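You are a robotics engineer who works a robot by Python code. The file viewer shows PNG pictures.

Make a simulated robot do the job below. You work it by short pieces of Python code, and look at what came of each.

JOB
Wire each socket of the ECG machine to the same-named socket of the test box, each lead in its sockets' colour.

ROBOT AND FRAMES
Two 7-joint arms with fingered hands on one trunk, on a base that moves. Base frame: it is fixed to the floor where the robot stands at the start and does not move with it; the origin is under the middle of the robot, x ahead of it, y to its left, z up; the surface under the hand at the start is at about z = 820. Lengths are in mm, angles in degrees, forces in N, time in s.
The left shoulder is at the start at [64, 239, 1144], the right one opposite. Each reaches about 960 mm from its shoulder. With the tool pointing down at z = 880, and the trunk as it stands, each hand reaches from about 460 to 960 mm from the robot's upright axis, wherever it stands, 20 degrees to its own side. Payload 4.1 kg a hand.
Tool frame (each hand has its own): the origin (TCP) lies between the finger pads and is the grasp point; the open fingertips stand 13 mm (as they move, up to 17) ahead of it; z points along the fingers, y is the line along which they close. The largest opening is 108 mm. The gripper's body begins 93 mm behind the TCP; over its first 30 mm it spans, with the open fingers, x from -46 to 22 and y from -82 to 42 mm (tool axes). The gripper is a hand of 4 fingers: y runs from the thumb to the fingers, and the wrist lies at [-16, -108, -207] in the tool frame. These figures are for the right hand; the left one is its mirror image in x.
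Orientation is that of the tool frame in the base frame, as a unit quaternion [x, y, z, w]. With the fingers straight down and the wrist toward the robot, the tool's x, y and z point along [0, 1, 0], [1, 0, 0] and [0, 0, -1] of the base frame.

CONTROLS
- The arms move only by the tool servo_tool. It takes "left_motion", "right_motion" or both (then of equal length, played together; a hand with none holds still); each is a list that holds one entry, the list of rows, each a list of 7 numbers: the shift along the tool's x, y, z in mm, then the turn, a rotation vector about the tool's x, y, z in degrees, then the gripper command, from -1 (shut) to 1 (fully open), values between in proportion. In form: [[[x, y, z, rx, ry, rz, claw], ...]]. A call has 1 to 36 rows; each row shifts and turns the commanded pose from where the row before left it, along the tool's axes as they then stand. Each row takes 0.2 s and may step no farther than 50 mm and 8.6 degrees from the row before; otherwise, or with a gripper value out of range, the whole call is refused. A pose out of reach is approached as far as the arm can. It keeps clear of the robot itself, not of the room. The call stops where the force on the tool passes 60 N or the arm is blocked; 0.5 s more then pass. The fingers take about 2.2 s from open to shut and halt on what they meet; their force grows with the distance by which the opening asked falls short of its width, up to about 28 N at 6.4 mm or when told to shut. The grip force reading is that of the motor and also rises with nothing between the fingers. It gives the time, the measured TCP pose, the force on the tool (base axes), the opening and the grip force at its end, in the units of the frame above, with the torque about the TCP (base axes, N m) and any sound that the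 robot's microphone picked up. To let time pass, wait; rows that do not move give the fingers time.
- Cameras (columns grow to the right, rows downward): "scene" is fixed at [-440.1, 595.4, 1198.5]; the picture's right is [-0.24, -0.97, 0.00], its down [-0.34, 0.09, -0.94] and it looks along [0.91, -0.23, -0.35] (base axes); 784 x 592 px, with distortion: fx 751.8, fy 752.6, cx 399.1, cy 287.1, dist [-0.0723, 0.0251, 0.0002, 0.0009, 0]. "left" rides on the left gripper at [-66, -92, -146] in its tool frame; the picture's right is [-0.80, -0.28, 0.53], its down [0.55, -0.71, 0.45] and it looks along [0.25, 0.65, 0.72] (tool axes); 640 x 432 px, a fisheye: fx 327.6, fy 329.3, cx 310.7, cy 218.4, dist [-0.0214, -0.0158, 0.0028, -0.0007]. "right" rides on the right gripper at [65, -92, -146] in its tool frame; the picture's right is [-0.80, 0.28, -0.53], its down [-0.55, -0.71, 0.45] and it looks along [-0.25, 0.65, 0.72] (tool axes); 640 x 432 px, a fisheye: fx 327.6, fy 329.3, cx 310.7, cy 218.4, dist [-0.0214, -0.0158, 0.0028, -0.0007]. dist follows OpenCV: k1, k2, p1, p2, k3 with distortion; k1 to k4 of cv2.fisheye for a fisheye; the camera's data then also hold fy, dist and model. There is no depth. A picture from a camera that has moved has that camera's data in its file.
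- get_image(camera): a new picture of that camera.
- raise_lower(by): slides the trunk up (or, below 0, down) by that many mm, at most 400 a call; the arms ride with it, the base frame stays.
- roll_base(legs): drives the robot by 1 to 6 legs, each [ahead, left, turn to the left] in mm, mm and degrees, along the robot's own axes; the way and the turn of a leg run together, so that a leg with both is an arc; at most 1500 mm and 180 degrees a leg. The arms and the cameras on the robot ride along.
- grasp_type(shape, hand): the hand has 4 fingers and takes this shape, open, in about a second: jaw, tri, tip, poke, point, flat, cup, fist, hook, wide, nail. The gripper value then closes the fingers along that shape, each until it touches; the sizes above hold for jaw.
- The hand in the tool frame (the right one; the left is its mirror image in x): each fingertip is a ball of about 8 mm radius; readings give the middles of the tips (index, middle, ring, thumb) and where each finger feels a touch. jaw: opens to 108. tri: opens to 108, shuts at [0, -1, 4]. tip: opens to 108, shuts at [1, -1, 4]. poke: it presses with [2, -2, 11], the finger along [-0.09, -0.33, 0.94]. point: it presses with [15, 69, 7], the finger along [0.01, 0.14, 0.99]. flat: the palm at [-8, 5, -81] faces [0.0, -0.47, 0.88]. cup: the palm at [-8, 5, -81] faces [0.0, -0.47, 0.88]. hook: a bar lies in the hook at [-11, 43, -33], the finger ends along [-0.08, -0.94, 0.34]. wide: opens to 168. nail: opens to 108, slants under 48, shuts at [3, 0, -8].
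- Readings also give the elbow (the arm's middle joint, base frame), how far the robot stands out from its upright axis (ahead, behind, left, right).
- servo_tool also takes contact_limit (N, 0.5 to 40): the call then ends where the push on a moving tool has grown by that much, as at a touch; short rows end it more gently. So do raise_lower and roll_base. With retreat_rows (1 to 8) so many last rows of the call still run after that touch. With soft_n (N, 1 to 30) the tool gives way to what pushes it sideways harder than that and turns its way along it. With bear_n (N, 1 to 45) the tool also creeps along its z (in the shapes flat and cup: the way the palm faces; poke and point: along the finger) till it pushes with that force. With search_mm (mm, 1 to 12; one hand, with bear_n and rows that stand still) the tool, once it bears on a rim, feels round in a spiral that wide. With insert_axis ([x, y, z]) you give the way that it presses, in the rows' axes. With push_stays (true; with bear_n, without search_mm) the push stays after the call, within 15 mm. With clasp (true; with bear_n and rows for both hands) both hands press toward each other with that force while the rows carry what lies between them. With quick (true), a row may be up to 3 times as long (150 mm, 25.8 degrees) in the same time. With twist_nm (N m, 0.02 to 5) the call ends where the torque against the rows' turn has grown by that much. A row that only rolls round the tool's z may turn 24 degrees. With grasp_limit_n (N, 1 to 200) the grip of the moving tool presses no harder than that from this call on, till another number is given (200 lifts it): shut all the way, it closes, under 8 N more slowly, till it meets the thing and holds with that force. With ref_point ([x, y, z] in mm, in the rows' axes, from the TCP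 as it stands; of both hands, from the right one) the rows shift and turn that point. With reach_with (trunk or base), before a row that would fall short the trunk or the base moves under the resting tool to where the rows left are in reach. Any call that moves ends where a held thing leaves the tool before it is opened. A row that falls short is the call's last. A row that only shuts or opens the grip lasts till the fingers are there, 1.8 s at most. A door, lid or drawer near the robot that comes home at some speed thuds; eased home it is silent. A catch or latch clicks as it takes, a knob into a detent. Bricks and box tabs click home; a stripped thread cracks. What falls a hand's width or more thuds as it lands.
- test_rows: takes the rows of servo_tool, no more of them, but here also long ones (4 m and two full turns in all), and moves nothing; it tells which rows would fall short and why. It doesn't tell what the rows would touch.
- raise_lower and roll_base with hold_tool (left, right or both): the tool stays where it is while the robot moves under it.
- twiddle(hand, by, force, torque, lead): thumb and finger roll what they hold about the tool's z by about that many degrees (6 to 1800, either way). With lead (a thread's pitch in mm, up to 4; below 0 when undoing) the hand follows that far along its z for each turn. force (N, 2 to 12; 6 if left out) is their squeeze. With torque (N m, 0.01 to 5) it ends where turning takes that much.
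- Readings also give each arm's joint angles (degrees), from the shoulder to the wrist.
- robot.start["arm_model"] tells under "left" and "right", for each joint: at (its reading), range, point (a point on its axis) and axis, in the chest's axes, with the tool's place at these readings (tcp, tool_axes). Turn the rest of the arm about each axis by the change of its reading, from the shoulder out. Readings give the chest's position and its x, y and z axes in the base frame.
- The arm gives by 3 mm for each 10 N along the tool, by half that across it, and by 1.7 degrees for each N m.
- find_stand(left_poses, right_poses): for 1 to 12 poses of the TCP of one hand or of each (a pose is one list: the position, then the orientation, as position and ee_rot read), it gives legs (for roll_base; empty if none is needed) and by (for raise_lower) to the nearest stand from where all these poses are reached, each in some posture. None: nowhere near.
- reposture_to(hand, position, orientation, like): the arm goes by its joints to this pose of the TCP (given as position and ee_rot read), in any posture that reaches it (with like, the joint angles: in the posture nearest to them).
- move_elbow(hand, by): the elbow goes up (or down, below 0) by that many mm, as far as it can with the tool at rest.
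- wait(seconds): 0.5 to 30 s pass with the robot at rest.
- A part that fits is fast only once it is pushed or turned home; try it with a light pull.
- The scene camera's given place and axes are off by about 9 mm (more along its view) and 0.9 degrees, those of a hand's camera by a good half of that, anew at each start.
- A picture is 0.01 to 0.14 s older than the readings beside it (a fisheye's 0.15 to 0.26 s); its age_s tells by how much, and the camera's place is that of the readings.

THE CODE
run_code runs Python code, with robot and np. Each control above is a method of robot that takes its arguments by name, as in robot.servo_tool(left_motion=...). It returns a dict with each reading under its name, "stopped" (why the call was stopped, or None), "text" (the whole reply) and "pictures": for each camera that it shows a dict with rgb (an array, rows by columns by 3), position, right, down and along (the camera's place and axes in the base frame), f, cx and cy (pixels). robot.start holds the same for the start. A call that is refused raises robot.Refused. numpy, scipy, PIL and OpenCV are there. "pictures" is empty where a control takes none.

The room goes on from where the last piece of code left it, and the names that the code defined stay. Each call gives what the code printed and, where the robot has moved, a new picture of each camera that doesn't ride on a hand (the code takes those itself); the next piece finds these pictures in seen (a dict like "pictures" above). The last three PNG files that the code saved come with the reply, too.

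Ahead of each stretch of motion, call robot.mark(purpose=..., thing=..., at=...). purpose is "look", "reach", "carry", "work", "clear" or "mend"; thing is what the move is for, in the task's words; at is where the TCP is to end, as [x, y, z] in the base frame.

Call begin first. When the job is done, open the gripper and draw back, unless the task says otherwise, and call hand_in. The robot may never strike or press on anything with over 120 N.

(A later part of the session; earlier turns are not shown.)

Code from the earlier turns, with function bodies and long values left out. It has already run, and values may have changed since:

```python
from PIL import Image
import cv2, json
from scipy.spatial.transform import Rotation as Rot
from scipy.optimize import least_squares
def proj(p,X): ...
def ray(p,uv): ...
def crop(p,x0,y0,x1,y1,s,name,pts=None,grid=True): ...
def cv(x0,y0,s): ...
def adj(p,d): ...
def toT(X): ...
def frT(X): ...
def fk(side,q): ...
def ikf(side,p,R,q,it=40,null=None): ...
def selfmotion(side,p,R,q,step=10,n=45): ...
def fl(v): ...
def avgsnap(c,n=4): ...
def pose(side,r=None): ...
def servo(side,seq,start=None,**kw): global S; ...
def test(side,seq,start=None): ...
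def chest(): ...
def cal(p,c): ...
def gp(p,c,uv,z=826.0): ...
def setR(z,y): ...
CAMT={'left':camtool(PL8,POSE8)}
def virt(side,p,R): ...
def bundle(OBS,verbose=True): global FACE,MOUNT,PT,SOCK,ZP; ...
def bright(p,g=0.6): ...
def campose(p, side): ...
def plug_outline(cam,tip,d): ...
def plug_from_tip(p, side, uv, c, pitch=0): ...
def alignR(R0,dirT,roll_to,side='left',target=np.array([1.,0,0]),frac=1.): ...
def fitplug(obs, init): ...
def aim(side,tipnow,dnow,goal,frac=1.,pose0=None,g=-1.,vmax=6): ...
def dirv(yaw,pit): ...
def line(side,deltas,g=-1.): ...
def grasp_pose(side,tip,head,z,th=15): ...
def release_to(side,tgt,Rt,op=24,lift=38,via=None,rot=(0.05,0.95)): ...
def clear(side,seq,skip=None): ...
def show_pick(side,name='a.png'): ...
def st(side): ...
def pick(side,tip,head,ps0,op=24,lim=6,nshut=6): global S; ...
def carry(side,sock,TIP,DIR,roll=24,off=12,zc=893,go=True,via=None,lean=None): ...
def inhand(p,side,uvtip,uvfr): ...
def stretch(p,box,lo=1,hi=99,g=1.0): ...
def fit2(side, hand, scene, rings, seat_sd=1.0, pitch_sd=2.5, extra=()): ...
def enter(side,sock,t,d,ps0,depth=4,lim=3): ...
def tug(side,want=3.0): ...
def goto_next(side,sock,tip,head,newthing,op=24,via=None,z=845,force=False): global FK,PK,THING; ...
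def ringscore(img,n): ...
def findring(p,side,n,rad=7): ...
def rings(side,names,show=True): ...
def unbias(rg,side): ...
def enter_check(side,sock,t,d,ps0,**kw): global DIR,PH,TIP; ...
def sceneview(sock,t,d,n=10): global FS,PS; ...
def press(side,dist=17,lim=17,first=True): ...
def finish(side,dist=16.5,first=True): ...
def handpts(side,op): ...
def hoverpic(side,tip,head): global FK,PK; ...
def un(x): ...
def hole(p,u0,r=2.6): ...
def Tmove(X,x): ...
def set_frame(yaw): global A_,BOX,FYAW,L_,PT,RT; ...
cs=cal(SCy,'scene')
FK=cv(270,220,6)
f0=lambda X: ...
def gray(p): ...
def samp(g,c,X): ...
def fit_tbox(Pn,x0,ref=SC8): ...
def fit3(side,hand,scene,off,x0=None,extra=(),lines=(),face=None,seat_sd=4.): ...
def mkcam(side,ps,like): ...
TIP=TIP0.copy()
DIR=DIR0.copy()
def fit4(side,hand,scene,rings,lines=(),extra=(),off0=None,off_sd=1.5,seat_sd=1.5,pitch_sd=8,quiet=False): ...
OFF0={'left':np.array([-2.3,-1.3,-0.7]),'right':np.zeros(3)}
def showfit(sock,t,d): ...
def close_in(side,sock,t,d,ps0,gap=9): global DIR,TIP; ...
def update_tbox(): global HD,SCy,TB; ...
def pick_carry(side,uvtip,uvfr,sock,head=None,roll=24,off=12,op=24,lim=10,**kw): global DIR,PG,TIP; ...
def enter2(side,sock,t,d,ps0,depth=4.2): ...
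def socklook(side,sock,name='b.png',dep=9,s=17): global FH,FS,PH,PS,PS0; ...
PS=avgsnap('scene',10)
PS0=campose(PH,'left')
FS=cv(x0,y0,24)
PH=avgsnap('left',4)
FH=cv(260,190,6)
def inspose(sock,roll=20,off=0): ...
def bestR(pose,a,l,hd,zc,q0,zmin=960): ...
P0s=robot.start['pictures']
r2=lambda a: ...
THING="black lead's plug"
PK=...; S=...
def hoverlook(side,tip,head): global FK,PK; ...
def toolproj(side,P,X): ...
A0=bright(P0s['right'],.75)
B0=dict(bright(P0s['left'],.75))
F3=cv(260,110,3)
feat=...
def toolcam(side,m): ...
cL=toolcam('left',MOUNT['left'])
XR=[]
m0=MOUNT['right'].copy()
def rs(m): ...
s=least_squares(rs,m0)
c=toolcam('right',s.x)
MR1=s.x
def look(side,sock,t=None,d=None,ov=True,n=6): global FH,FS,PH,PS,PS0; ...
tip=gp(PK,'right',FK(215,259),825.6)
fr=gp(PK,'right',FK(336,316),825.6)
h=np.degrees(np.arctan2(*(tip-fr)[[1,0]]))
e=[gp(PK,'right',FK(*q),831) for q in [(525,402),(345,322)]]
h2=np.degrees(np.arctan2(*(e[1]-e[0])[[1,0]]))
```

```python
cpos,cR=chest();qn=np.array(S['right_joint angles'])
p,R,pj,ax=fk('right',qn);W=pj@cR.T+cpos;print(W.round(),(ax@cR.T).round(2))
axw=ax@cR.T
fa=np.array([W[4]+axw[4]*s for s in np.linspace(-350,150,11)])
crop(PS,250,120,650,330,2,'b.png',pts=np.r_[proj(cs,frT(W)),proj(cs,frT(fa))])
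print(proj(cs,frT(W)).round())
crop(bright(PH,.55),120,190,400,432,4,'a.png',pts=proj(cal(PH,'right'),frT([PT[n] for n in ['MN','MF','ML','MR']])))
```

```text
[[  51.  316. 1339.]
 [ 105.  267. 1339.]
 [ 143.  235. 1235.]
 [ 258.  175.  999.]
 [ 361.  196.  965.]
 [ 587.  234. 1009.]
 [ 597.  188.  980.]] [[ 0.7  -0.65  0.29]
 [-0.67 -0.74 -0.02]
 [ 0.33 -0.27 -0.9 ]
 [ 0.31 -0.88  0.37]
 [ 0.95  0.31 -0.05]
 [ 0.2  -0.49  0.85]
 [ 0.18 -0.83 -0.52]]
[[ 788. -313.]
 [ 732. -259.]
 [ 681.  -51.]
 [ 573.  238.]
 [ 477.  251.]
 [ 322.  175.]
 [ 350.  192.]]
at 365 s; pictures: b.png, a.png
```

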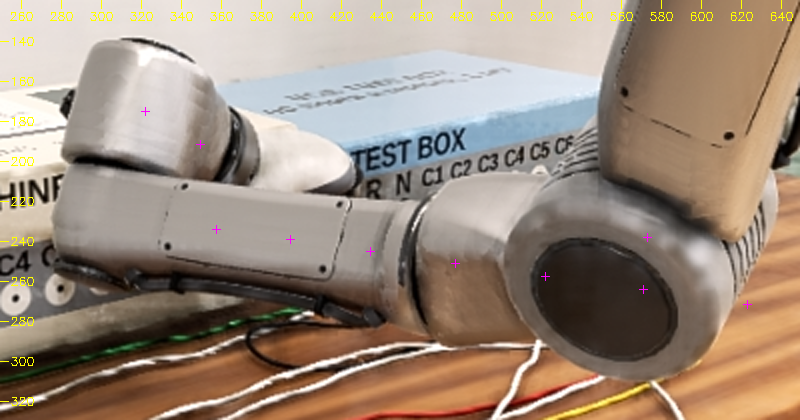

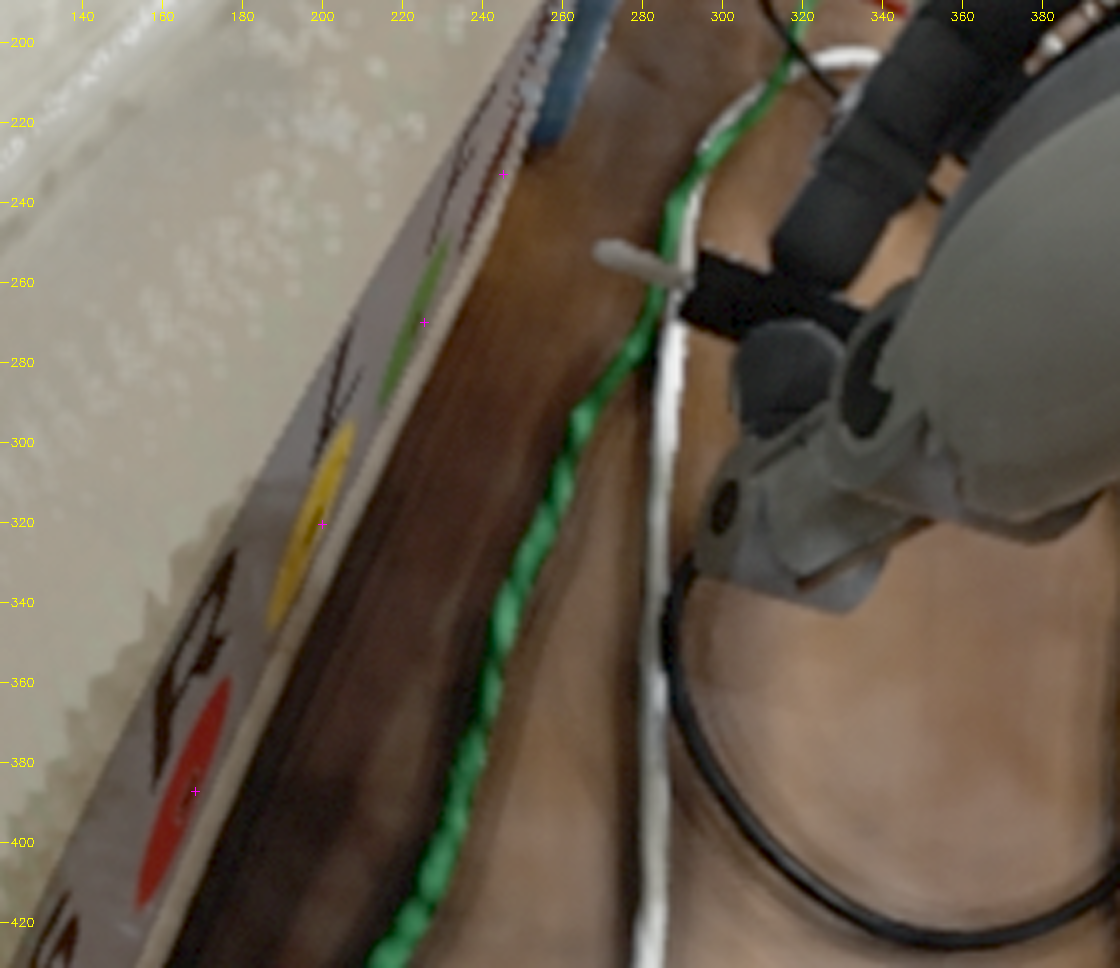

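```python
camT=toT(cs['position'])
def segdist(a,b,c,d):
    s=np.linspace(0,1,60)[:,None];P_=c+(d-c)*s;u=(b-a)/np.linalg.norm(b-a);v=P_-a;tt=np.clip(v@u,0,np.linalg.norm(b-a));return np.linalg.norm(v-tt[:,None]*u,axis=1).min()
def los(q,X,cp,cR):
    p,R,pj,ax=fk('right',q);W=pj@cR.T+cp;aw=ax@cR.T
    e0=W[4]-aw[4]*95;e1=W[4]+aw[4]*((W[5]-W[4])@aw[4])
    return min(segdist(camT,X,e0,e1)-45,segdist(camT,X,e0,W[3])-62,segdist(camT,X,e1,W[5])-45,segdist(camT,X,W[1],W[3])-55),W[3]
print('now',los(qn,PT['MN']-[50,0,0],cpos,cR))
for sock in ['MN','MR','MC4','MC1']:
  for roll in (20,10):
    for dz in (0,80):
        ps=inspose(sock,roll,off=30);cp=cpos+[0,0,dz]
        o=selfmotion('right',cR.T@(ps[0]-cp),cR.T@ps[1],qn,step=8,n=50)
        o=[x for x in o if x[1][5]<0 and x[1][6]>-30 and abs(x[1][4])<110 and x[0]>3]
        o.sort(key=lambda x:x[1][2],reverse=True);out=[]
        for x in o[::2]:
            c1,el=los(x[1],PT[sock]-[55,0,0],cp,cR);c2,_=los(x[1],PT[sock]-[16,0,0],cp,cR)
            out.append('L%d z%d m%d v%d'%(el[1],el[2],x[0],min(c1,c2)))
        print(sock,roll,dz,' | '.join(out))
```

```text
now (np.float64(-35.01906359162932), array([258.35, 174.87, 999.03]))
MN 20 0 L430 z1061 m30 v18 | L396 z1028 m29 v-32 | L350 z1003 m30 v-47 | L148 z1010 m17 v-29 | L99 z1042 m11 v-15 | L62 z1084 m9 v-1 | L41 z1133 m9 v9 | L38 z1184 m8 v16
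MN 20 80 L378 z1104 m31 v2 | L345 z1085 m32 v-27 | L305 z1072 m34 v-21 | L259 z1067 m38 v-21 | L211 z1072 m32 v-15 | L168 z1085 m26 v-8 | L127 z1110 m21 v0 | L95 z1143 m19 v8 | L77 z1183 m15 v15 | L76 z1224 m5 v18
MN 10 0 L174 z998 m21 v-13 | L114 z1025 m15 v3 | L65 z1064 m13 v17 | L30 z1116 m14 v27 | L14 z1173 m14 v32 | L18 z1228 m4 v34
MN 10 80 L407 z1144 m32 v69 | L383 z1115 m33 v21 | L348 z1090 m32 v-21 | L157 z1085 m28 v15 | L108 z1112 m24 v23 | L71 z1151 m23 v30 | L50 z1197 m16 v32 | L48 z1243 m6 v34
MR 20 0 L466 z1056 m22 v-17 | L427 z1026 m23 v-57 | L379 z1002 m26 v-21 | L324 z989 m28 v-28 | L209 z1001 m10 v-35 | L163 z1025 m4 v-20
MR 20 80 L429 z1116 m25 v4 | L397 z1095 m26 v-19 | L359 z1079 m28 v-19 | L316 z1070 m33 v-21 | L271 z1070 m26 v-17 | L249 z1073 m23 v-14 | L222 z1080 m18 v-9 | L183 z1100 m13 v0 | L154 z1128 m11 v10 | L136 z1164 m10 v20 | L133 z1203 m3 v27
MR 10 0 L497 z1107 m26 v51 | L469 z1066 m24 v-3 | L427 z1030 m24 v-59 | L203 z999 m11 v-12 | L151 z1024 m6 v3 | L108 z1061 m4 v18 | L79 z1109 m5 v30 | L68 z1162 m7 v38
MR 10 80 L458 z1149 m27 v58 | L432 z1119 m25 v10 | L395 z1094 m26 v-19 | L350 z1075 m29 v-7 | L300 z1066 m33 v-3 | L214 z1075 m21 v10 | L168 z1096 m17 v20 | L130 z1128 m14 v30 | L107 z1169 m14 v37 | L100 z1213 m4 v40
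MC4 20 0 L492 z1063 m18 v-37 | L455 z1035 m20 v-51 | L411 z1013 m24 v-31 | L363 z1001 m20 v-37 | L314 z998 m11 v-43 | L278 z1004 m5 v-36
MC4 20 80 L455 z1125 m22 v8 | L426 z1106 m24 v-1 | L392 z1092 m27 v-11 | L356 z1083 m26 v-13 | L319 z1082 m19 v-10 | L301 z1084 m15 v-7 | L283 z1088 m13 v-4 | L267 z1094 m10 v0 | L248 z1105 m7 v6 | L224 z1130 m5 v17 | L211 z1161 m6 v29
MC4 10 0 L526 z1104 m18 v19 | L495 z1067 m18 v-31 | L453 z1035 m20 v-51 | L404 z1010 m24 v-42 | L350 z997 m18 v-37 | L295 z996 m10 v-23
MC4 10 80 L488 z1152 m21 v41 | L460 z1125 m21 v6 | L424 z1101 m23 v0 | L383 z1084 m27 v-1 | L338 z1075 m25 v0 | L301 z1075 m20 v5 | L279 z1078 m16 v9 | L238 z1092 m11 v19 | L203 z1116 m9 v30 | L180 z1150 m9 v40
MC1 20 0 L509 z1077 m17 v-39 | L477 z1053 m19 v-39 | L442 z1036 m21 v-44 | L406 z1025 m12 v-41 | L372 z1022 m6 v-35
MC1 20 80 L466 z1141 m23 v25 | L448 z1130 m25 v15 | L437 z1125 m27 v11 | L427 z1121 m25 v8 | L415 z1118 m22 v6 | L404 z1115 m19 v6 | L392 z1113 m17 v6 | L380 z1113 m14 v7 | L355 z1116 m9 v12 | L332 z1126 m6 v20 | L315 z1145 m4 v30 | L306 z1171 m4 v41
MC1 10 0 L536 z1101 m15 v-11 | L504 z1070 m16 v-43 | L467 z1043 m20 v-35 | L424 z1025 m19 v-32 | L380 z1015 m10 v-24 | L358 z1014 m6 v-19
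MC1 10 80 L503 z1160 m19 v45 | L478 z1138 m20 v28 | L449 z1120 m23 v17 | L418 z1106 m26 v12 | L383 z1098 m20 v12 | L366 z1097 m17 v14 | L349 z1097 m14 v17 | L332 z1100 m11 v20 | L316 z1105 m9 v25 | L290 z1120 m7 v34 | L269 z1146 m6 v45
at 365 s; pictures: none, as the robot has not moved
```

```python
rg=unbias(rings('right',['MF','ML','MR'],show=True),'right')
t,d,ps0=fit4('right',[(0,FH(478,383),.8),(14.7,FH(692,455),.8)],[],rg,seat_sd=1.0,pitch_sd=3)
print(PT['MN']-t)
def close_roll(side,sock,t,d,ps0,roll,gap,go=True):
    global TIP,DIR
    p0,R0=ps0;TIP=R0.T@(t-p0);DIR=R0.T@d
    R1=alignR(R0,DIR,roll,side);goal=PT[sock]-[gap,0,0]
    rv=Rot.from_matrix(R1@R0.T).as_rotvec();n=int(max(2,np.ceil(np.degrees(np.linalg.norm(rv))/5.5)+1,np.ceil(np.linalg.norm(goal-t)/4.5)+1))
    w=np.minimum(1,np.minimum(np.arange(1,n+1),np.arange(n,0,-1))/2);f=np.cumsum(w)/w.sum();seq=[]
    for x in f:
        R=Rot.from_rotvec(rv*x).as_matrix()@R0;seq.append((t+(goal-t)*x-R@TIP,R,-1.))
    cl=clear(side,seq);tx=test(side,seq,start=ps0).split('\n')[0];print(n,cl,tx)
    if go and 'every row' in tx:
        robot.mark(purpose="work",thing=THING+" into socket "+sock[1:]+" of the ECG machine",at=fl(frT(seq[-1][0]+[gap+15,0,0])))
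        servo(side,seq,start=ps0);st(side)
    return seq
for roll in (-5,-15):
    ps=inspose('MN',roll,off=27);q,e,J,pj=ikf('right',cR.T@(ps[0]-cpos),cR.T@ps[1],qn,60);print(roll,q.round(),los(q,PT['MN']-[55,0,0],cpos,cR),los(q,PT['MN']-[12,0,0],cpos,cR)[0])
```

```text
ring MF [-2.8 -0.2] 33.6
ring ML [-2.8 -0.4] 80.1
ring MR [-3.2  0.8] 68.6
tip [683.46  67.44 864.54] yaw,pitch [ 1.09 -0.6 ] cam off [-0.65 -0.75 -0.17] sd [0.37 1.93 1.55 3.36 2.26] 
res [-0.4 -0.7  0.3  1.   0.4 -0.  -0.2  0.6 -0.2 -0.8  1.1 -1.4  0.4  0.8 -0.3  0.1] 
in tool [31.27 -0.97  6.25] [ 0.96 -0.07  0.26] seat [ 0.    1.26 -2.32]
[16.08 -2.46  3.73]
-5 [  2.  25.  39.  84. -16. -94. 103.] (np.float64(20.508672383808758), array([ 262.7 ,  173.23, 1001.45])) 23.147398115556598
-15 [  2.  26.  45.  85.  -7. -95.  99.] (np.float64(40.45911866555387), array([ 267.39,  171.18, 1004.24])) 45.79956743868969
at 365 s; pictures: c.png
```

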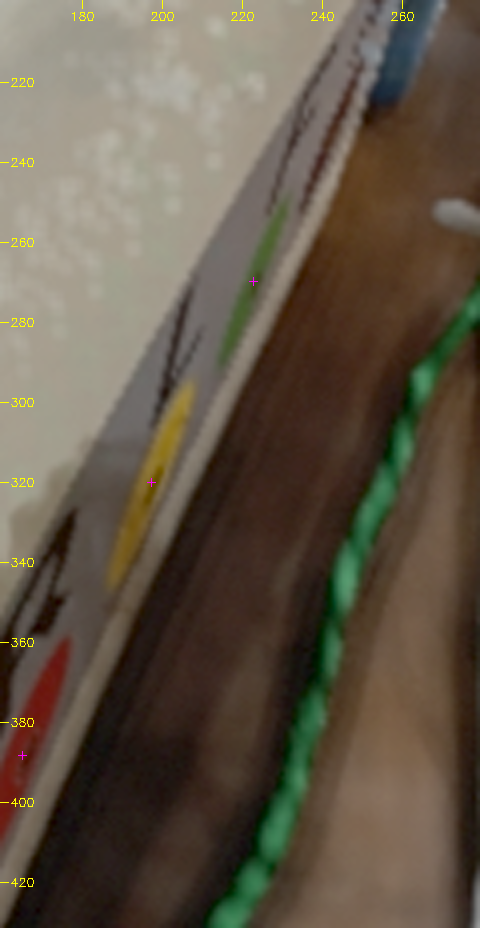

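```python
seq=close_roll('right','MN',t,d,ps0,-15,14)
look('right','MN',PT['MN']-[14,0,0],np.array([1.,0,0]))
rg=unbias(rings('right',['MF','ML','MR'],show=False),'right')
```

```text
8 {'box': (np.float64(19.1), 'cam', 0), 'plug': (np.float64(55.7), 'iPIP', 7, 'TR')} every row is in reach
t 366.7 stop None T [654.2   65.61 867.6 ] F [ 0.21 -0.53  1.3 ] gap 8.0 gf 2.5 q [  2.  26.  45.  85.  -7. -95. 100.] elb [ 265.  173. 1006.] chest z 1339.3
   err [ 0.46 -1.12  1.18] [ 0.08 -0.39  0.3 ]
   tips [3.5, 11.5, -7.8] [1.9, -11.9, -8.5] touch [[1.7, 5.8, -6.7], None, None, [1.7, -6.4, -6.5]] []
predicted socket - tip [14.  0.  0.] [1. 0. 0.]
ring MF [-4.   3.2] 23.6
ring ML [-3.6  4. ] 64.2
at 367 s; pictures: scene, a.png, b.png
```

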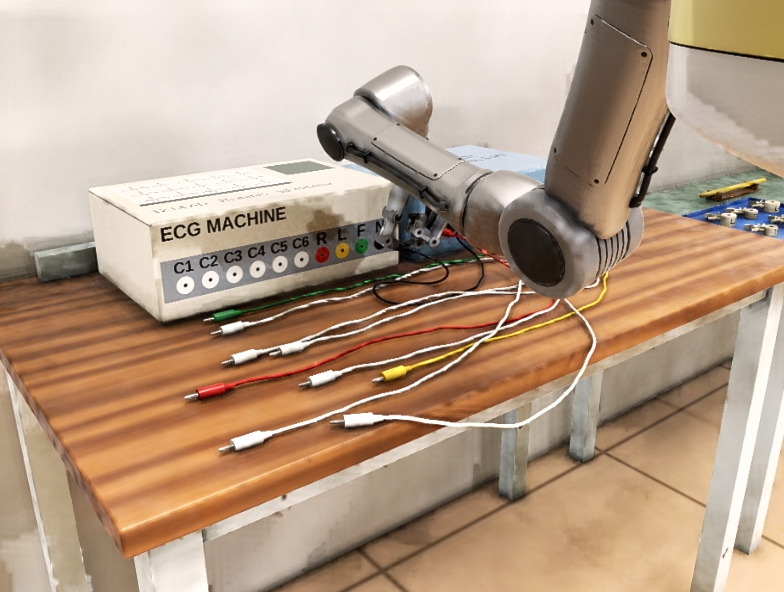

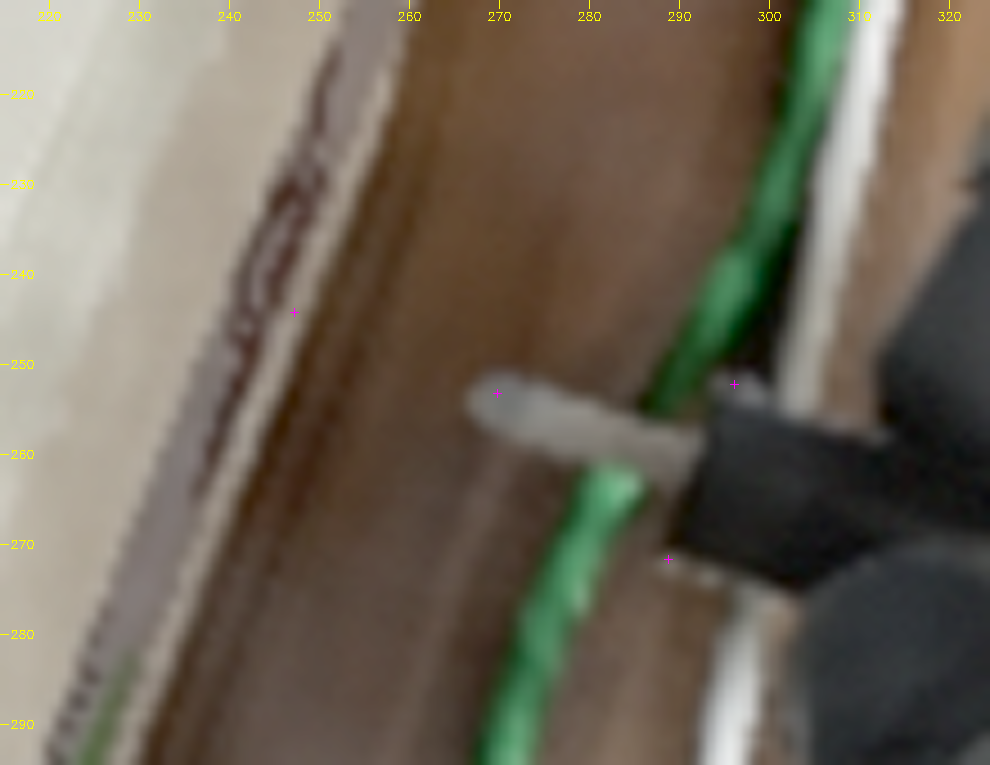

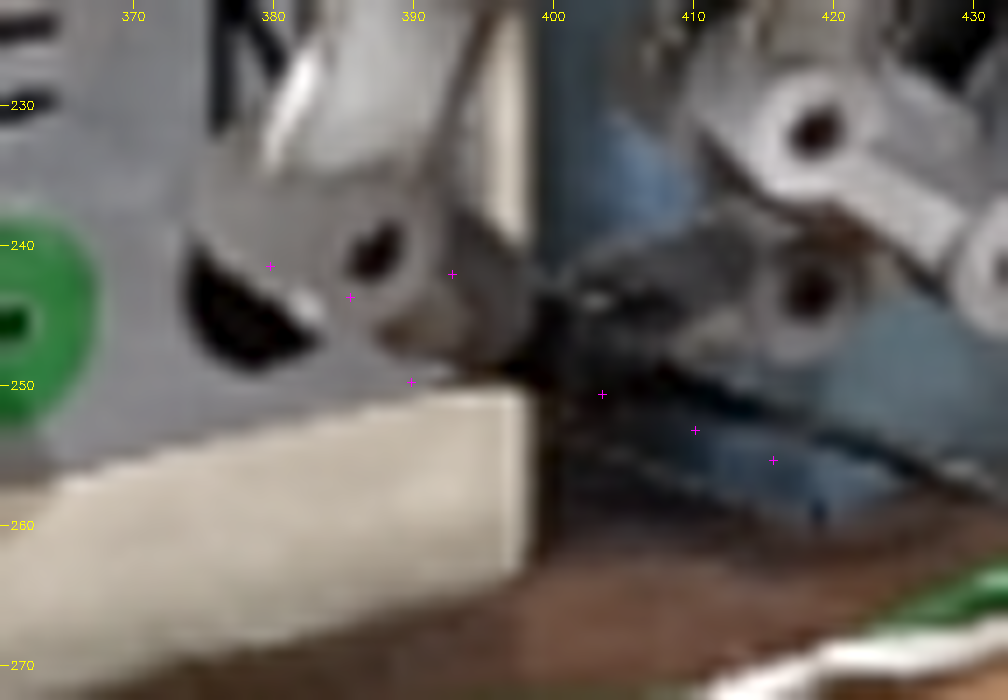

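```python
PS=avgsnap('scene',12)
x0,y0=378,234
so=PT['MN'];pts=proj(cs,frT([so-[14+s,0,0] for s in (0,14.7,42.5,57.5,70)]))
crop(bright(PS,.42),x0,y0,x0+52,y0+28,20,'b.png',pts=pts);FS=cv(x0,y0,20)
crop(bright(PH,.5),150,200,330,400,5,'c.png',pts=list(rg.values()));F5=cv(150,200,5)
```

```text
at 367 s; pictures: b.png, c.png
```

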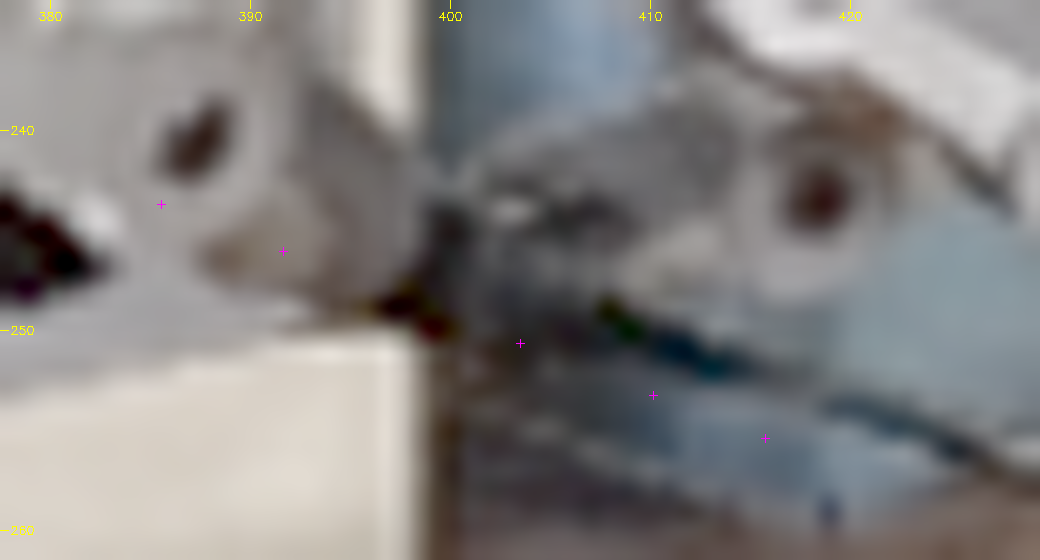

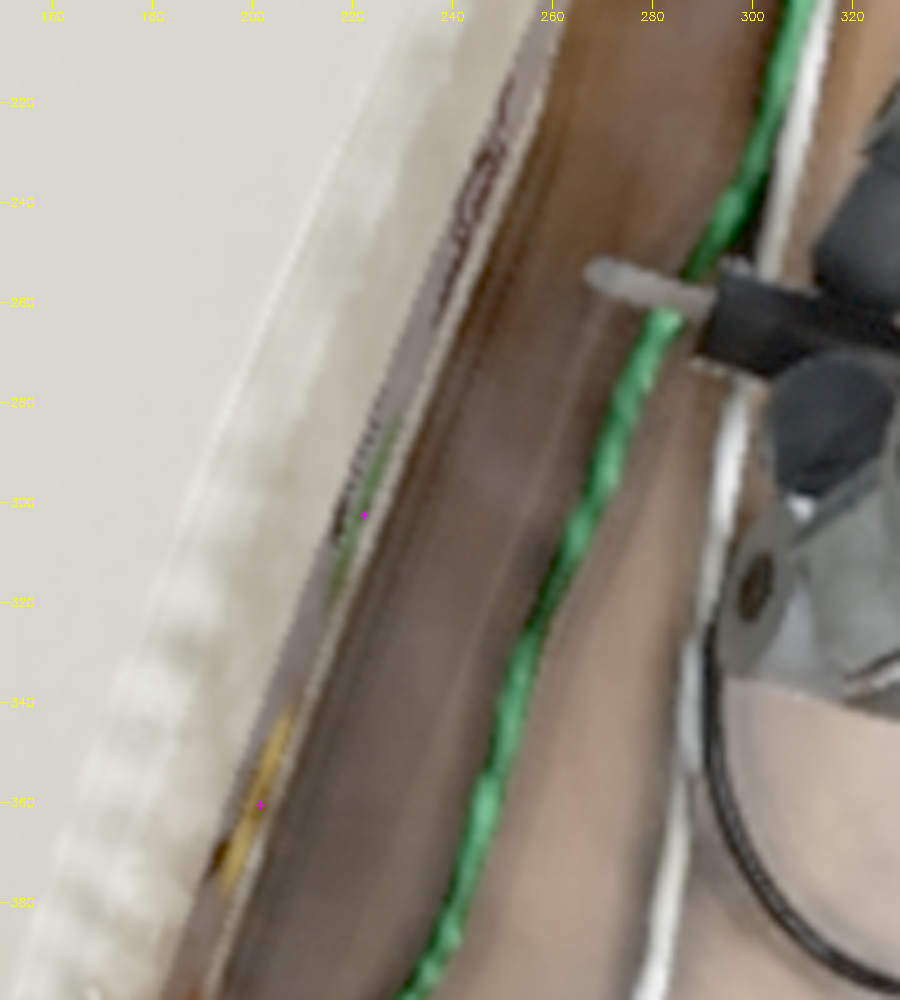

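```python
rg={'MF':F5(362,512),'ML':F5(257,802),'MN':FH(264,278)}
H=[(0,FH(466,398),.8),(14.7,FH(692,463),.5)]
for ss in (1.5,4):
    t,d,ps0=fit4('right',H,[(42.5,FS(505,285),.6)],rg,lines=[('scene',FS(680,350),.5)],off0=np.array([-1.5,0,0]),off_sd=2,seat_sd=ss,pitch_sd=6)
    print(PT['MN']-t)
pp,R0=ps0
fp=np.array([S['right_fingertips'][0],S['right_fingertips'][3],[-5,-32,-16.5],[-6,29,-19]])
crop(bright(PS,.55),x0-6,y0-4,x0+46,y0+24,20,'b.png',pts=np.r_[proj(cs,frT(pp+fp@R0.T)),plug_outline(cs,t,d)[:3],proj(cs,frT([t-d*42.5,t-d*57.5]))])
```

```text
tip [686.37  65.29 868.14] yaw,pitch [ 1.17 -3.83] cam off [-1.12 -1.75 -4.97] sd [0.35 0.95 2.69 1.92 3.12] 
res [ 0.  -1.1 -0.4  0.9  1.1  1.5 -0.4  0.3 -2.8 -0.9 -1.7  1.2  4.5  0.2 -0.9 -2.5 -0.4 -2.1  0.7] 
in tool [31.52 -2.21  6.01] [ 0.94 -0.06  0.33] seat [ 0.   -0.04 -5.13]
[13.17 -0.31  0.13]
tip [686.71  66.97 872.37] yaw,pitch [3.48 0.69] cam off [-1.06 -1.88 -6.17] sd [0.35 1.15 3.16 2.26 3.73] 
res [-0.6 -1.   0.1  0.8  0.9  0.4 -0.2  0.3 -2.8 -1.1 -1.2  1.3  3.9  0.2 -0.9 -3.1 -0.4 -1.5  0.1] 
in tool [32.87 -5.4   1.43] [ 0.96 -0.12  0.27] seat [ 0.   -1.12 -7.8 ]
[12.83 -2.   -4.1 ]
at 367 s; pictures: b.png
```

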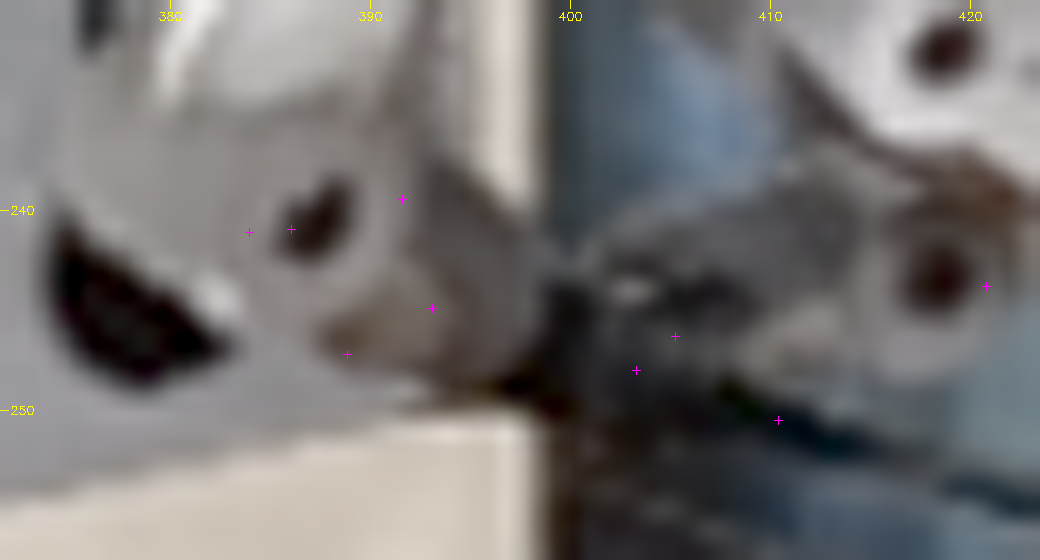

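```python
rg={'MF':F5(362,512),'ML':F5(257,802),'MN':np.array([243.5,246.3])}
for ss in (1.5,4):
    t,d,ps0=fit4('right',H,[(42.5,FS(505,287),.7)],rg,lines=[('scene',FS(680,350),.5),('scene',FS(420,243),.5)],off0=np.array([-1.5,0,0]),off_sd=2,seat_sd=ss,pitch_sd=6)
    print(PT['MN']-t)
print(PS0[0],pose('right')[0])
```

```text
tip [686.42  65.   873.39] yaw,pitch [2.09 1.98] cam off [-1.08 -2.31 -1.01] sd [0.34 0.83 1.94 1.91 2.64] 
res [ 0.1 -1.4 -0.5  1.2  1.7  0.  -0.1  0.   0.2 -0.1 -0.3 -0.8  0.8  0.4  0.2 -1.2 -0.5  0.1 -0.7 -0.2] 
in tool [31.8  -2.81  4.87] [ 0.96 -0.11  0.24] seat [ 0.    0.72 -3.11]
[13.12 -0.02 -5.11]
tip [686.48  65.28 873.85] yaw,pitch [2.51 2.51] cam off [-1.06 -2.35 -1.45] sd [0.35 0.89 2.03 2.02 2.73] 
res [ 0.  -1.3 -0.4  1.2  1.7 -0.  -0.1 -0.2  0.2 -0.1 -0.4 -0.6  0.9  0.1  0.2 -1.2 -0.7  0.  -0.4 -0.2] 
in tool [32.02 -3.35  4.11] [ 0.97 -0.12  0.23] seat [ 0.    0.51 -3.68]
[13.06 -0.3  -5.58]
[655.43  67.53 870.55] [654.2   65.61 867.6 ]
at 367 s; pictures: none, as the robot has not moved
```

```python
t=PT['MN']-np.array([13.1,-0.1,-4.7]);d=dirv(2,1.3)
def check(side,sock,gap):
    global PH,PS,PS0,FH,FS
    PH=avgsnap(side,3);PS=avgsnap('scene',12);PS0=campose(PH,side);so=PT[sock]
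    u=proj(cs,frT(so))[0];x0=int(u[0])-10;y0=int(u[1])-12
    ax=[so-[gap+s,0,0] for s in (0,14.7,42.5,57.5,70)]
    e=np.array([0,-0.62,0.78]) if False else None
    a,b=proj(cs,frT([ax[1],ax[2]]));n_=np.array([-(b-a)[1],(b-a)[0]]);n_/=np.linalg.norm(n_);r=6*cs['f']/np.linalg.norm(so-camT)
    crop(bright(PS,.5),x0,y0,x0+52,y0+32,19,'b.png',pts=np.r_[proj(cs,frT([so]+ax)),[a+n_*r,b+n_*r,b-n_*r]]);FS=cv(x0,y0,19)
    crop(bright(PH,.55),200,215,330,375,6,'a.png');FH=cv(200,215,6)
close_in('right','MN',t,d,ps0,gap=7)
check('right','MN',7)
```

```text
t 367.8 stop None T [660.15  67.48 865.3 ] F [ 0.41 -0.07  1.2 ] gap 8.0 gf 2.7 q [  4.  27.  45.  82.  -8. -96. 101.] elb [ 276.  176. 1011.] chest z 1339.3
   err [-0.27  1.28  0.18] [-0.05 -0.18 -0.22]
   tips [3.5, 11.5, -7.8] [1.9, -11.9, -8.5] touch [[2.3, 5.7, -6.1], None, None, [1.0, -6.6, -7.5]] []
at 368 s; pictures: scene, b.png, a.png
```

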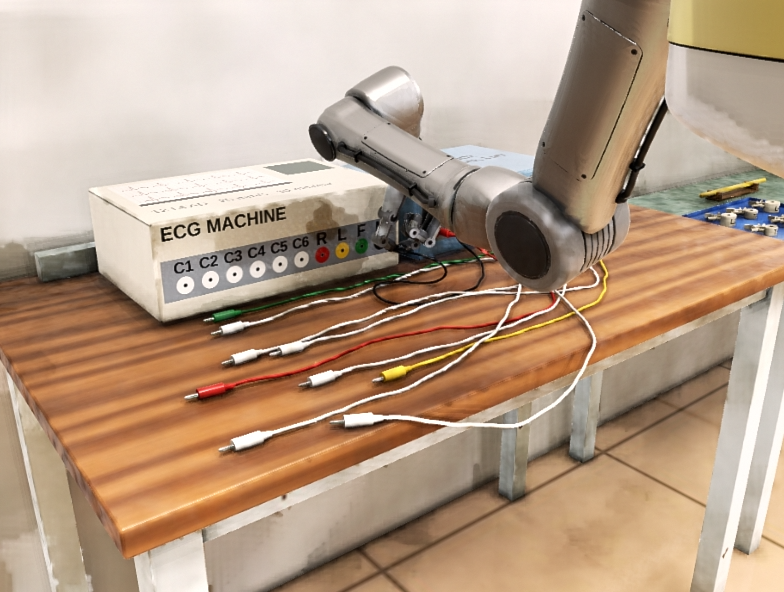

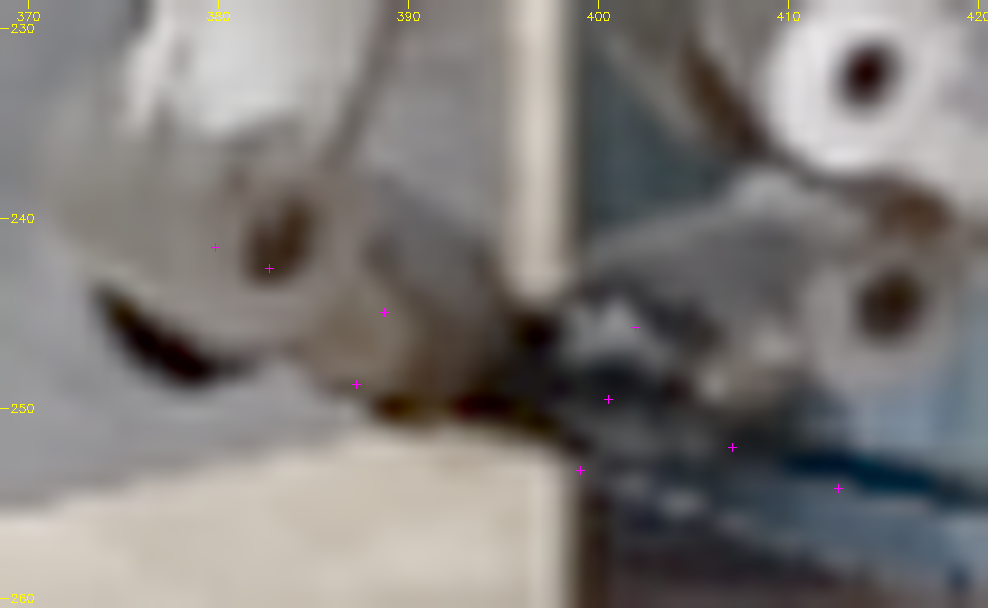

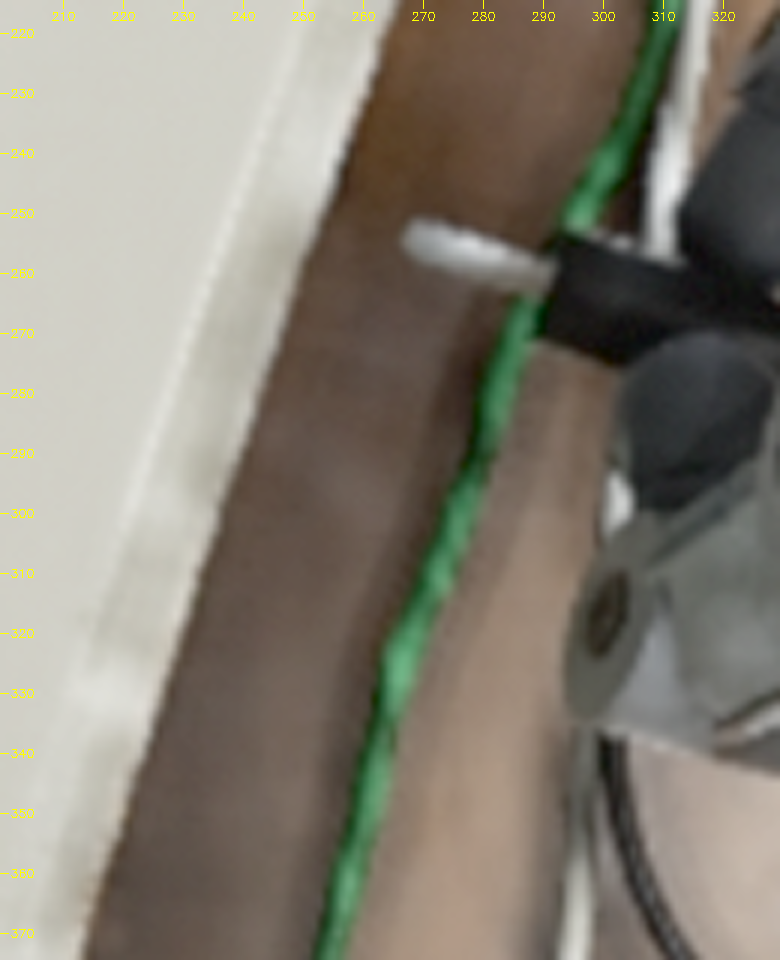

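```python
def go_in(side,sock,gap,depth=3.0,dl=0,dz=0):
    global PH,PS,FS
    P0=PH;tot=gap+depth;n=int(np.ceil(tot/2))
    seq=line(side,[[a,dl*min(1,a/max(gap-2.5,1)),dz*min(1,a/max(gap-2.5,1))] for a in np.linspace(0,tot,n+1)[1:]])
    servo(side,seq,contact_limit=3);st(side)
    PH=avgsnap(side,3);pts=[[294,251],[287,270],[312,258],[303,276]]
    a=crop(bright(P0,.55),250,230,325,285,7,None,pts=pts);b=crop(bright(PH,.55),250,230,325,285,7,None,pts=pts)
    Image.fromarray(np.hstack([a,b])).save('a.png')
    PS=avgsnap('scene',10);so=PT[sock];u=proj(cs,frT(so))[0];x0=int(u[0])-12;y0=int(u[1])-14
    ax=[so-[s-depth,0,0] for s in (14.7,42.5,57.5,70)]
    a,b=proj(cs,frT([ax[0],ax[1]]));n_=np.array([-(b-a)[1],(b-a)[0]]);n_/=np.linalg.norm(n_);r=6*cs['f']/np.linalg.norm(so-camT)
    crop(bright(PS,.5),x0,y0,x0+52,y0+32,17,'b.png',pts=np.r_[proj(cs,frT([so]+ax)),[a+n_*r,b+n_*r,b-n_*r]]);FS=cv(x0,y0,17)
go_in('right','MN',7)
```

```text
t 369.3 stop None T [669.9   66.05 864.  ] F [-0.81  0.14  0.4 ] gap 8.2 gf 2.9 q [  4.  28.  45.  80.  -8. -95. 102.] elb [ 282.  177. 1016.] chest z 1339.3
   err [-0.26 -1.43 -1.3 ] [0. 0. 0.]
   tips [3.5, 11.5, -7.8] [1.9, -11.9, -8.5] touch [[2.1, 6.1, -5.5], None, None, [1.0, -6.1, -7.3]] []
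at 369 s; pictures: scene, a.png, b.png
```

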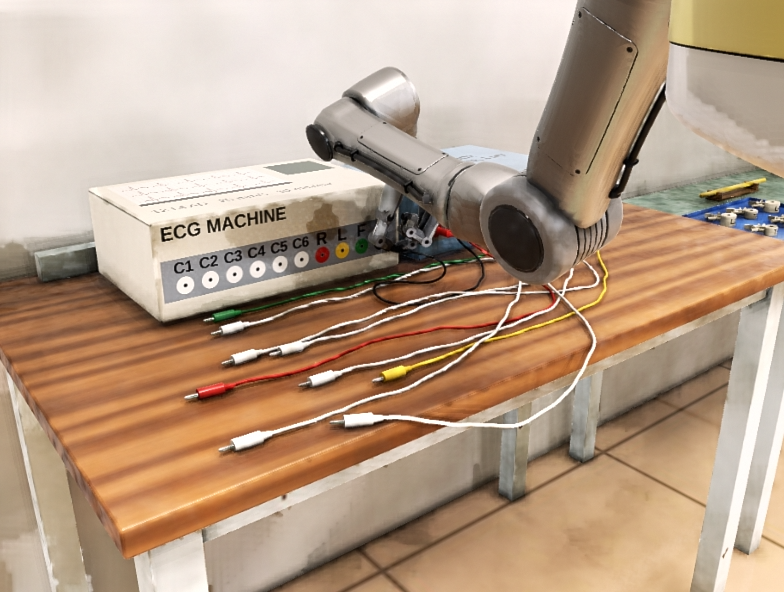

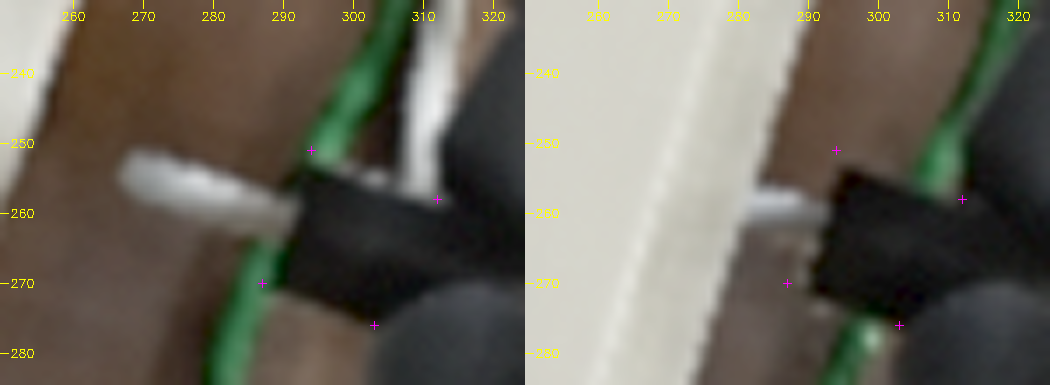

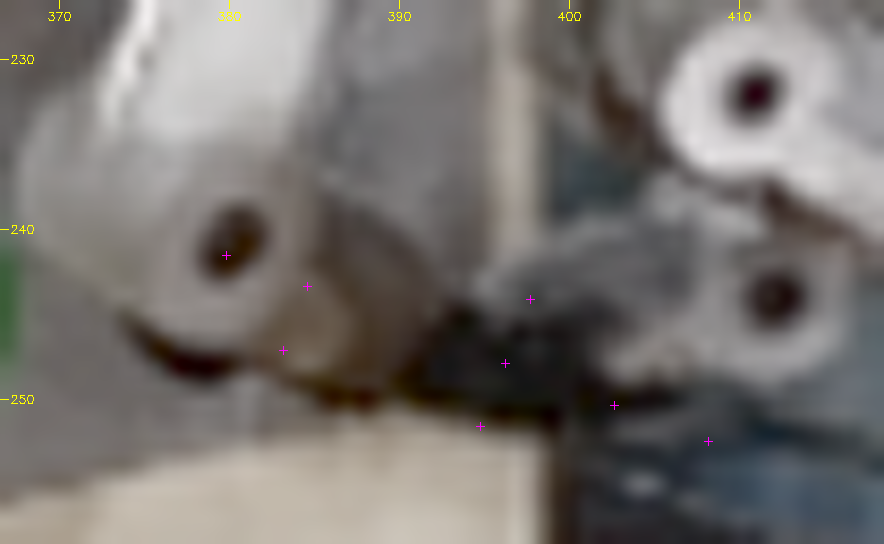

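```python
PS0=campose(PH,'right');p0=(PS0[0]+pose('right')[0])/2+[-1.1,-2.0,-1.0];R0=PS0[1]
tt=TIP-DIR*0.75;t=p0+R0@tt;d=R0@DIR;print(PT['MN']-t,d)
robot.mark(purpose="look",thing="black lead's pin at socket N",at=fl(frT(p0+[-5,0,0])))
seq=[(p0+[-2.5,0,0],R0,-1.)]
for x in (0.15,0.4,0.65,0.88,1.0):
    R=Rot.from_euler('x',25*x,degrees=True).as_matrix()@R0;seq.append((t+[-5,0,0.5*x]-R@tt,R,-1.))
print(np.degrees(np.arctan2(R[2,1],-R[1,1])),clear('right',seq),test('right',seq,start=(p0,R0)).split('\n')[0])
```

```text
[-0.26  1.27  1.95] [ 1. -0.  0.]
-40.30880336680087 {'box': (np.float64(21.7), 'tIP1', 0), 'plug': (np.float64(31.4), 'iMCP', 5, 'TR')} every row is in reach
at 369 s; pictures: scene
```

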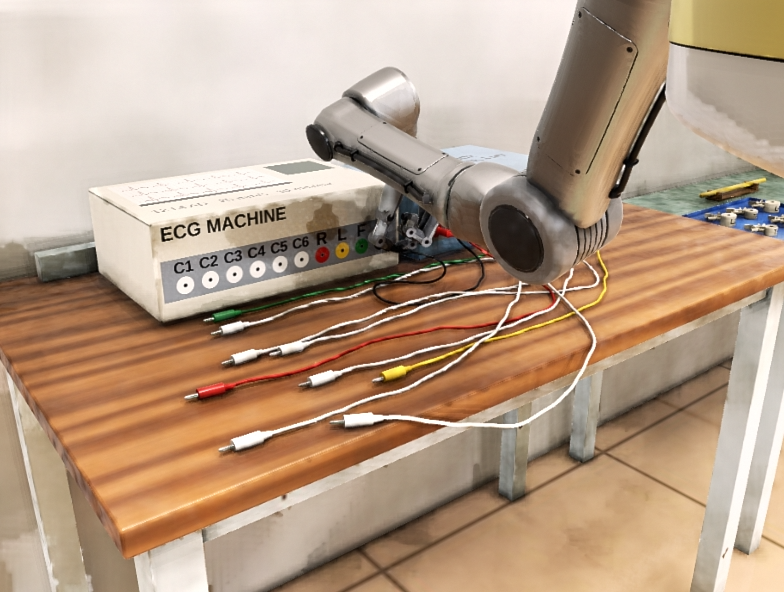

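```python
seq=[(p0+[-2.5,0,0],R0,-1.)]
for x in (0.15,0.4,0.65,0.88,1.0):
    R=Rot.from_euler('x',24*x,degrees=True).as_matrix()@R0;seq.append((t+[-2.5-11*x,1.0*x,1.5*x]-R@tt,R,-1.))
robot.mark(purpose="mend",thing="black lead's pin at socket N",at=fl(frT(seq[-1][0])))
servo('right',seq,start=(p0,R0));st('right');TIP=tt
check('right','MN',13.2)
rg=unbias(rings('right',['MF','ML'],show=False),'right')
crop(bright(PH,.55),190,205,330,385,6,'a.png',pts=proj(cal(PH,'right'),frT([PT[n] for n in ['MN','MF','ML']])));FH=cv(190,205,6)
```

```text
t 371.0 stop None T [658.87  68.04 867.  ] F [ 0.88 -0.49 -0.3 ] gap 6.9 gf 4.2 q [   6.   29.   60.   80.   12. -100.   93.] elb [ 295.  168. 1022.] chest z 1339.3
   err [3.93 0.84 1.6 ] [-0.21  0.22 -0.3 ]
   tips [3.5, 11.5, -7.8] [1.9, -11.9, -8.5] touch [[2.5, 6.3, -5.8], None, None, [1.2, -5.9, -6.7]] []
ring MF [-3.   4.6] 4.3
ring ML [-2.6  4.2] 17.6
at 371 s; pictures: scene, b.png, a.png
```

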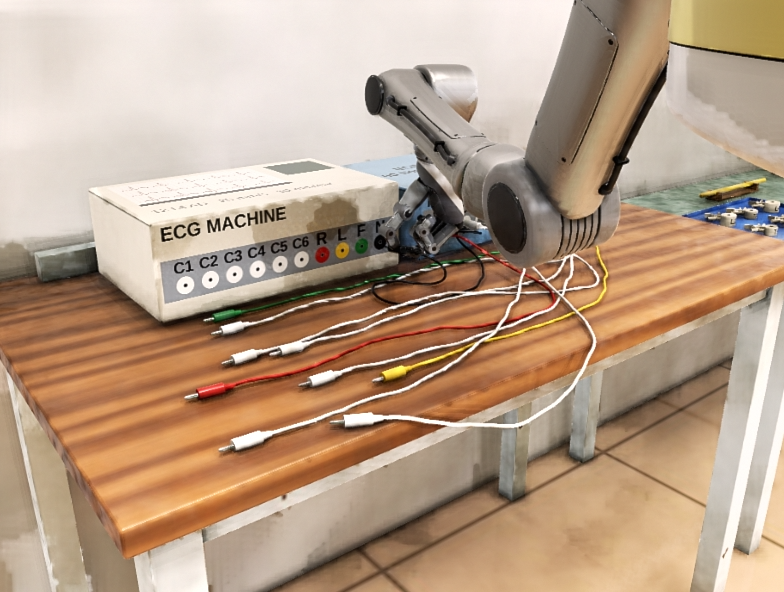

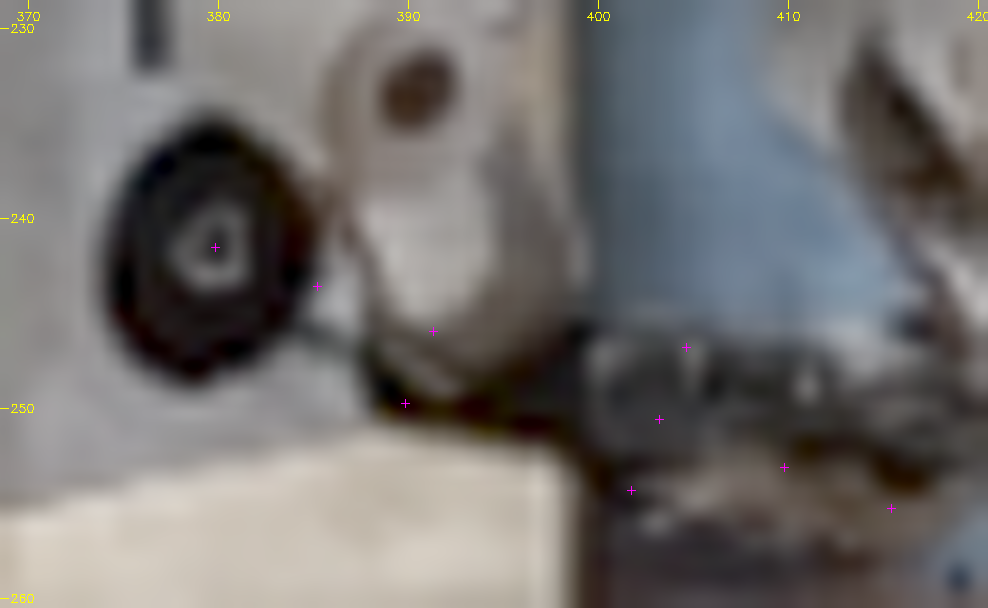

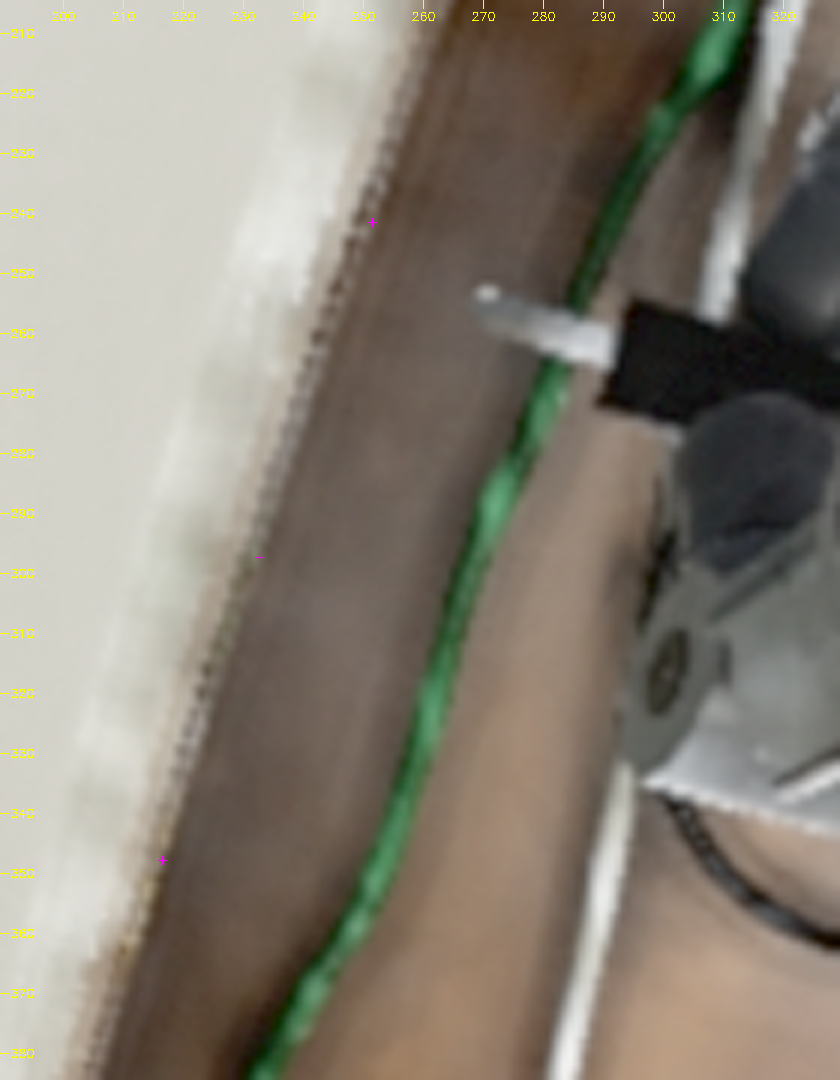

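```python
H=[(0,FH(469,293),.8),(14.7,FH(612,353),.5)]
t,d,ps0=fit4('right',H,[(42.5,FS(612,401),.8),(14.7,FS(402,339),.7)],rg,lines=[('scene',FS(333,320),.5),('scene',FS(790,440),.9)],off0=np.array([-1.1,-2,-1]),off_sd=1.5,seat_sd=2.5,pitch_sd=8)
print(PT['MN']-t,PS0[0],pose('right')[0])
x0,y0=369,229
crop(bright(PS,.5),x0,y0,x0+52,y0+32,19,'b.png',pts=np.r_[plug_outline(cs,t,d)[:3],proj(cs,frT([t-d*42.5,t-d*57.5]))])
```

```text
tip [688.68  65.43 865.83] yaw,pitch [-2.55 -5.3 ] cam off [-0.22 -2.96 -0.86] sd [0.38 0.56 0.74 1.56 1.41] 
res [-0.3 -0.   0.2 -0.   0.1 -0.2  0.   0.1  0.1  0.3  0.1 -0.1 -0.1 -0.1  0.6 -0.6  0.1 -0.6 -0.2  0.3] 
in tool [30.51 -1.38  7.08] [ 0.95 -0.02  0.3 ] seat [ 0.   -0.88 -2.41]
[10.86 -0.45  2.45] [657.63  70.54 867.23] [658.87  68.04 867.  ]
at 371 s; pictures: b.png
```

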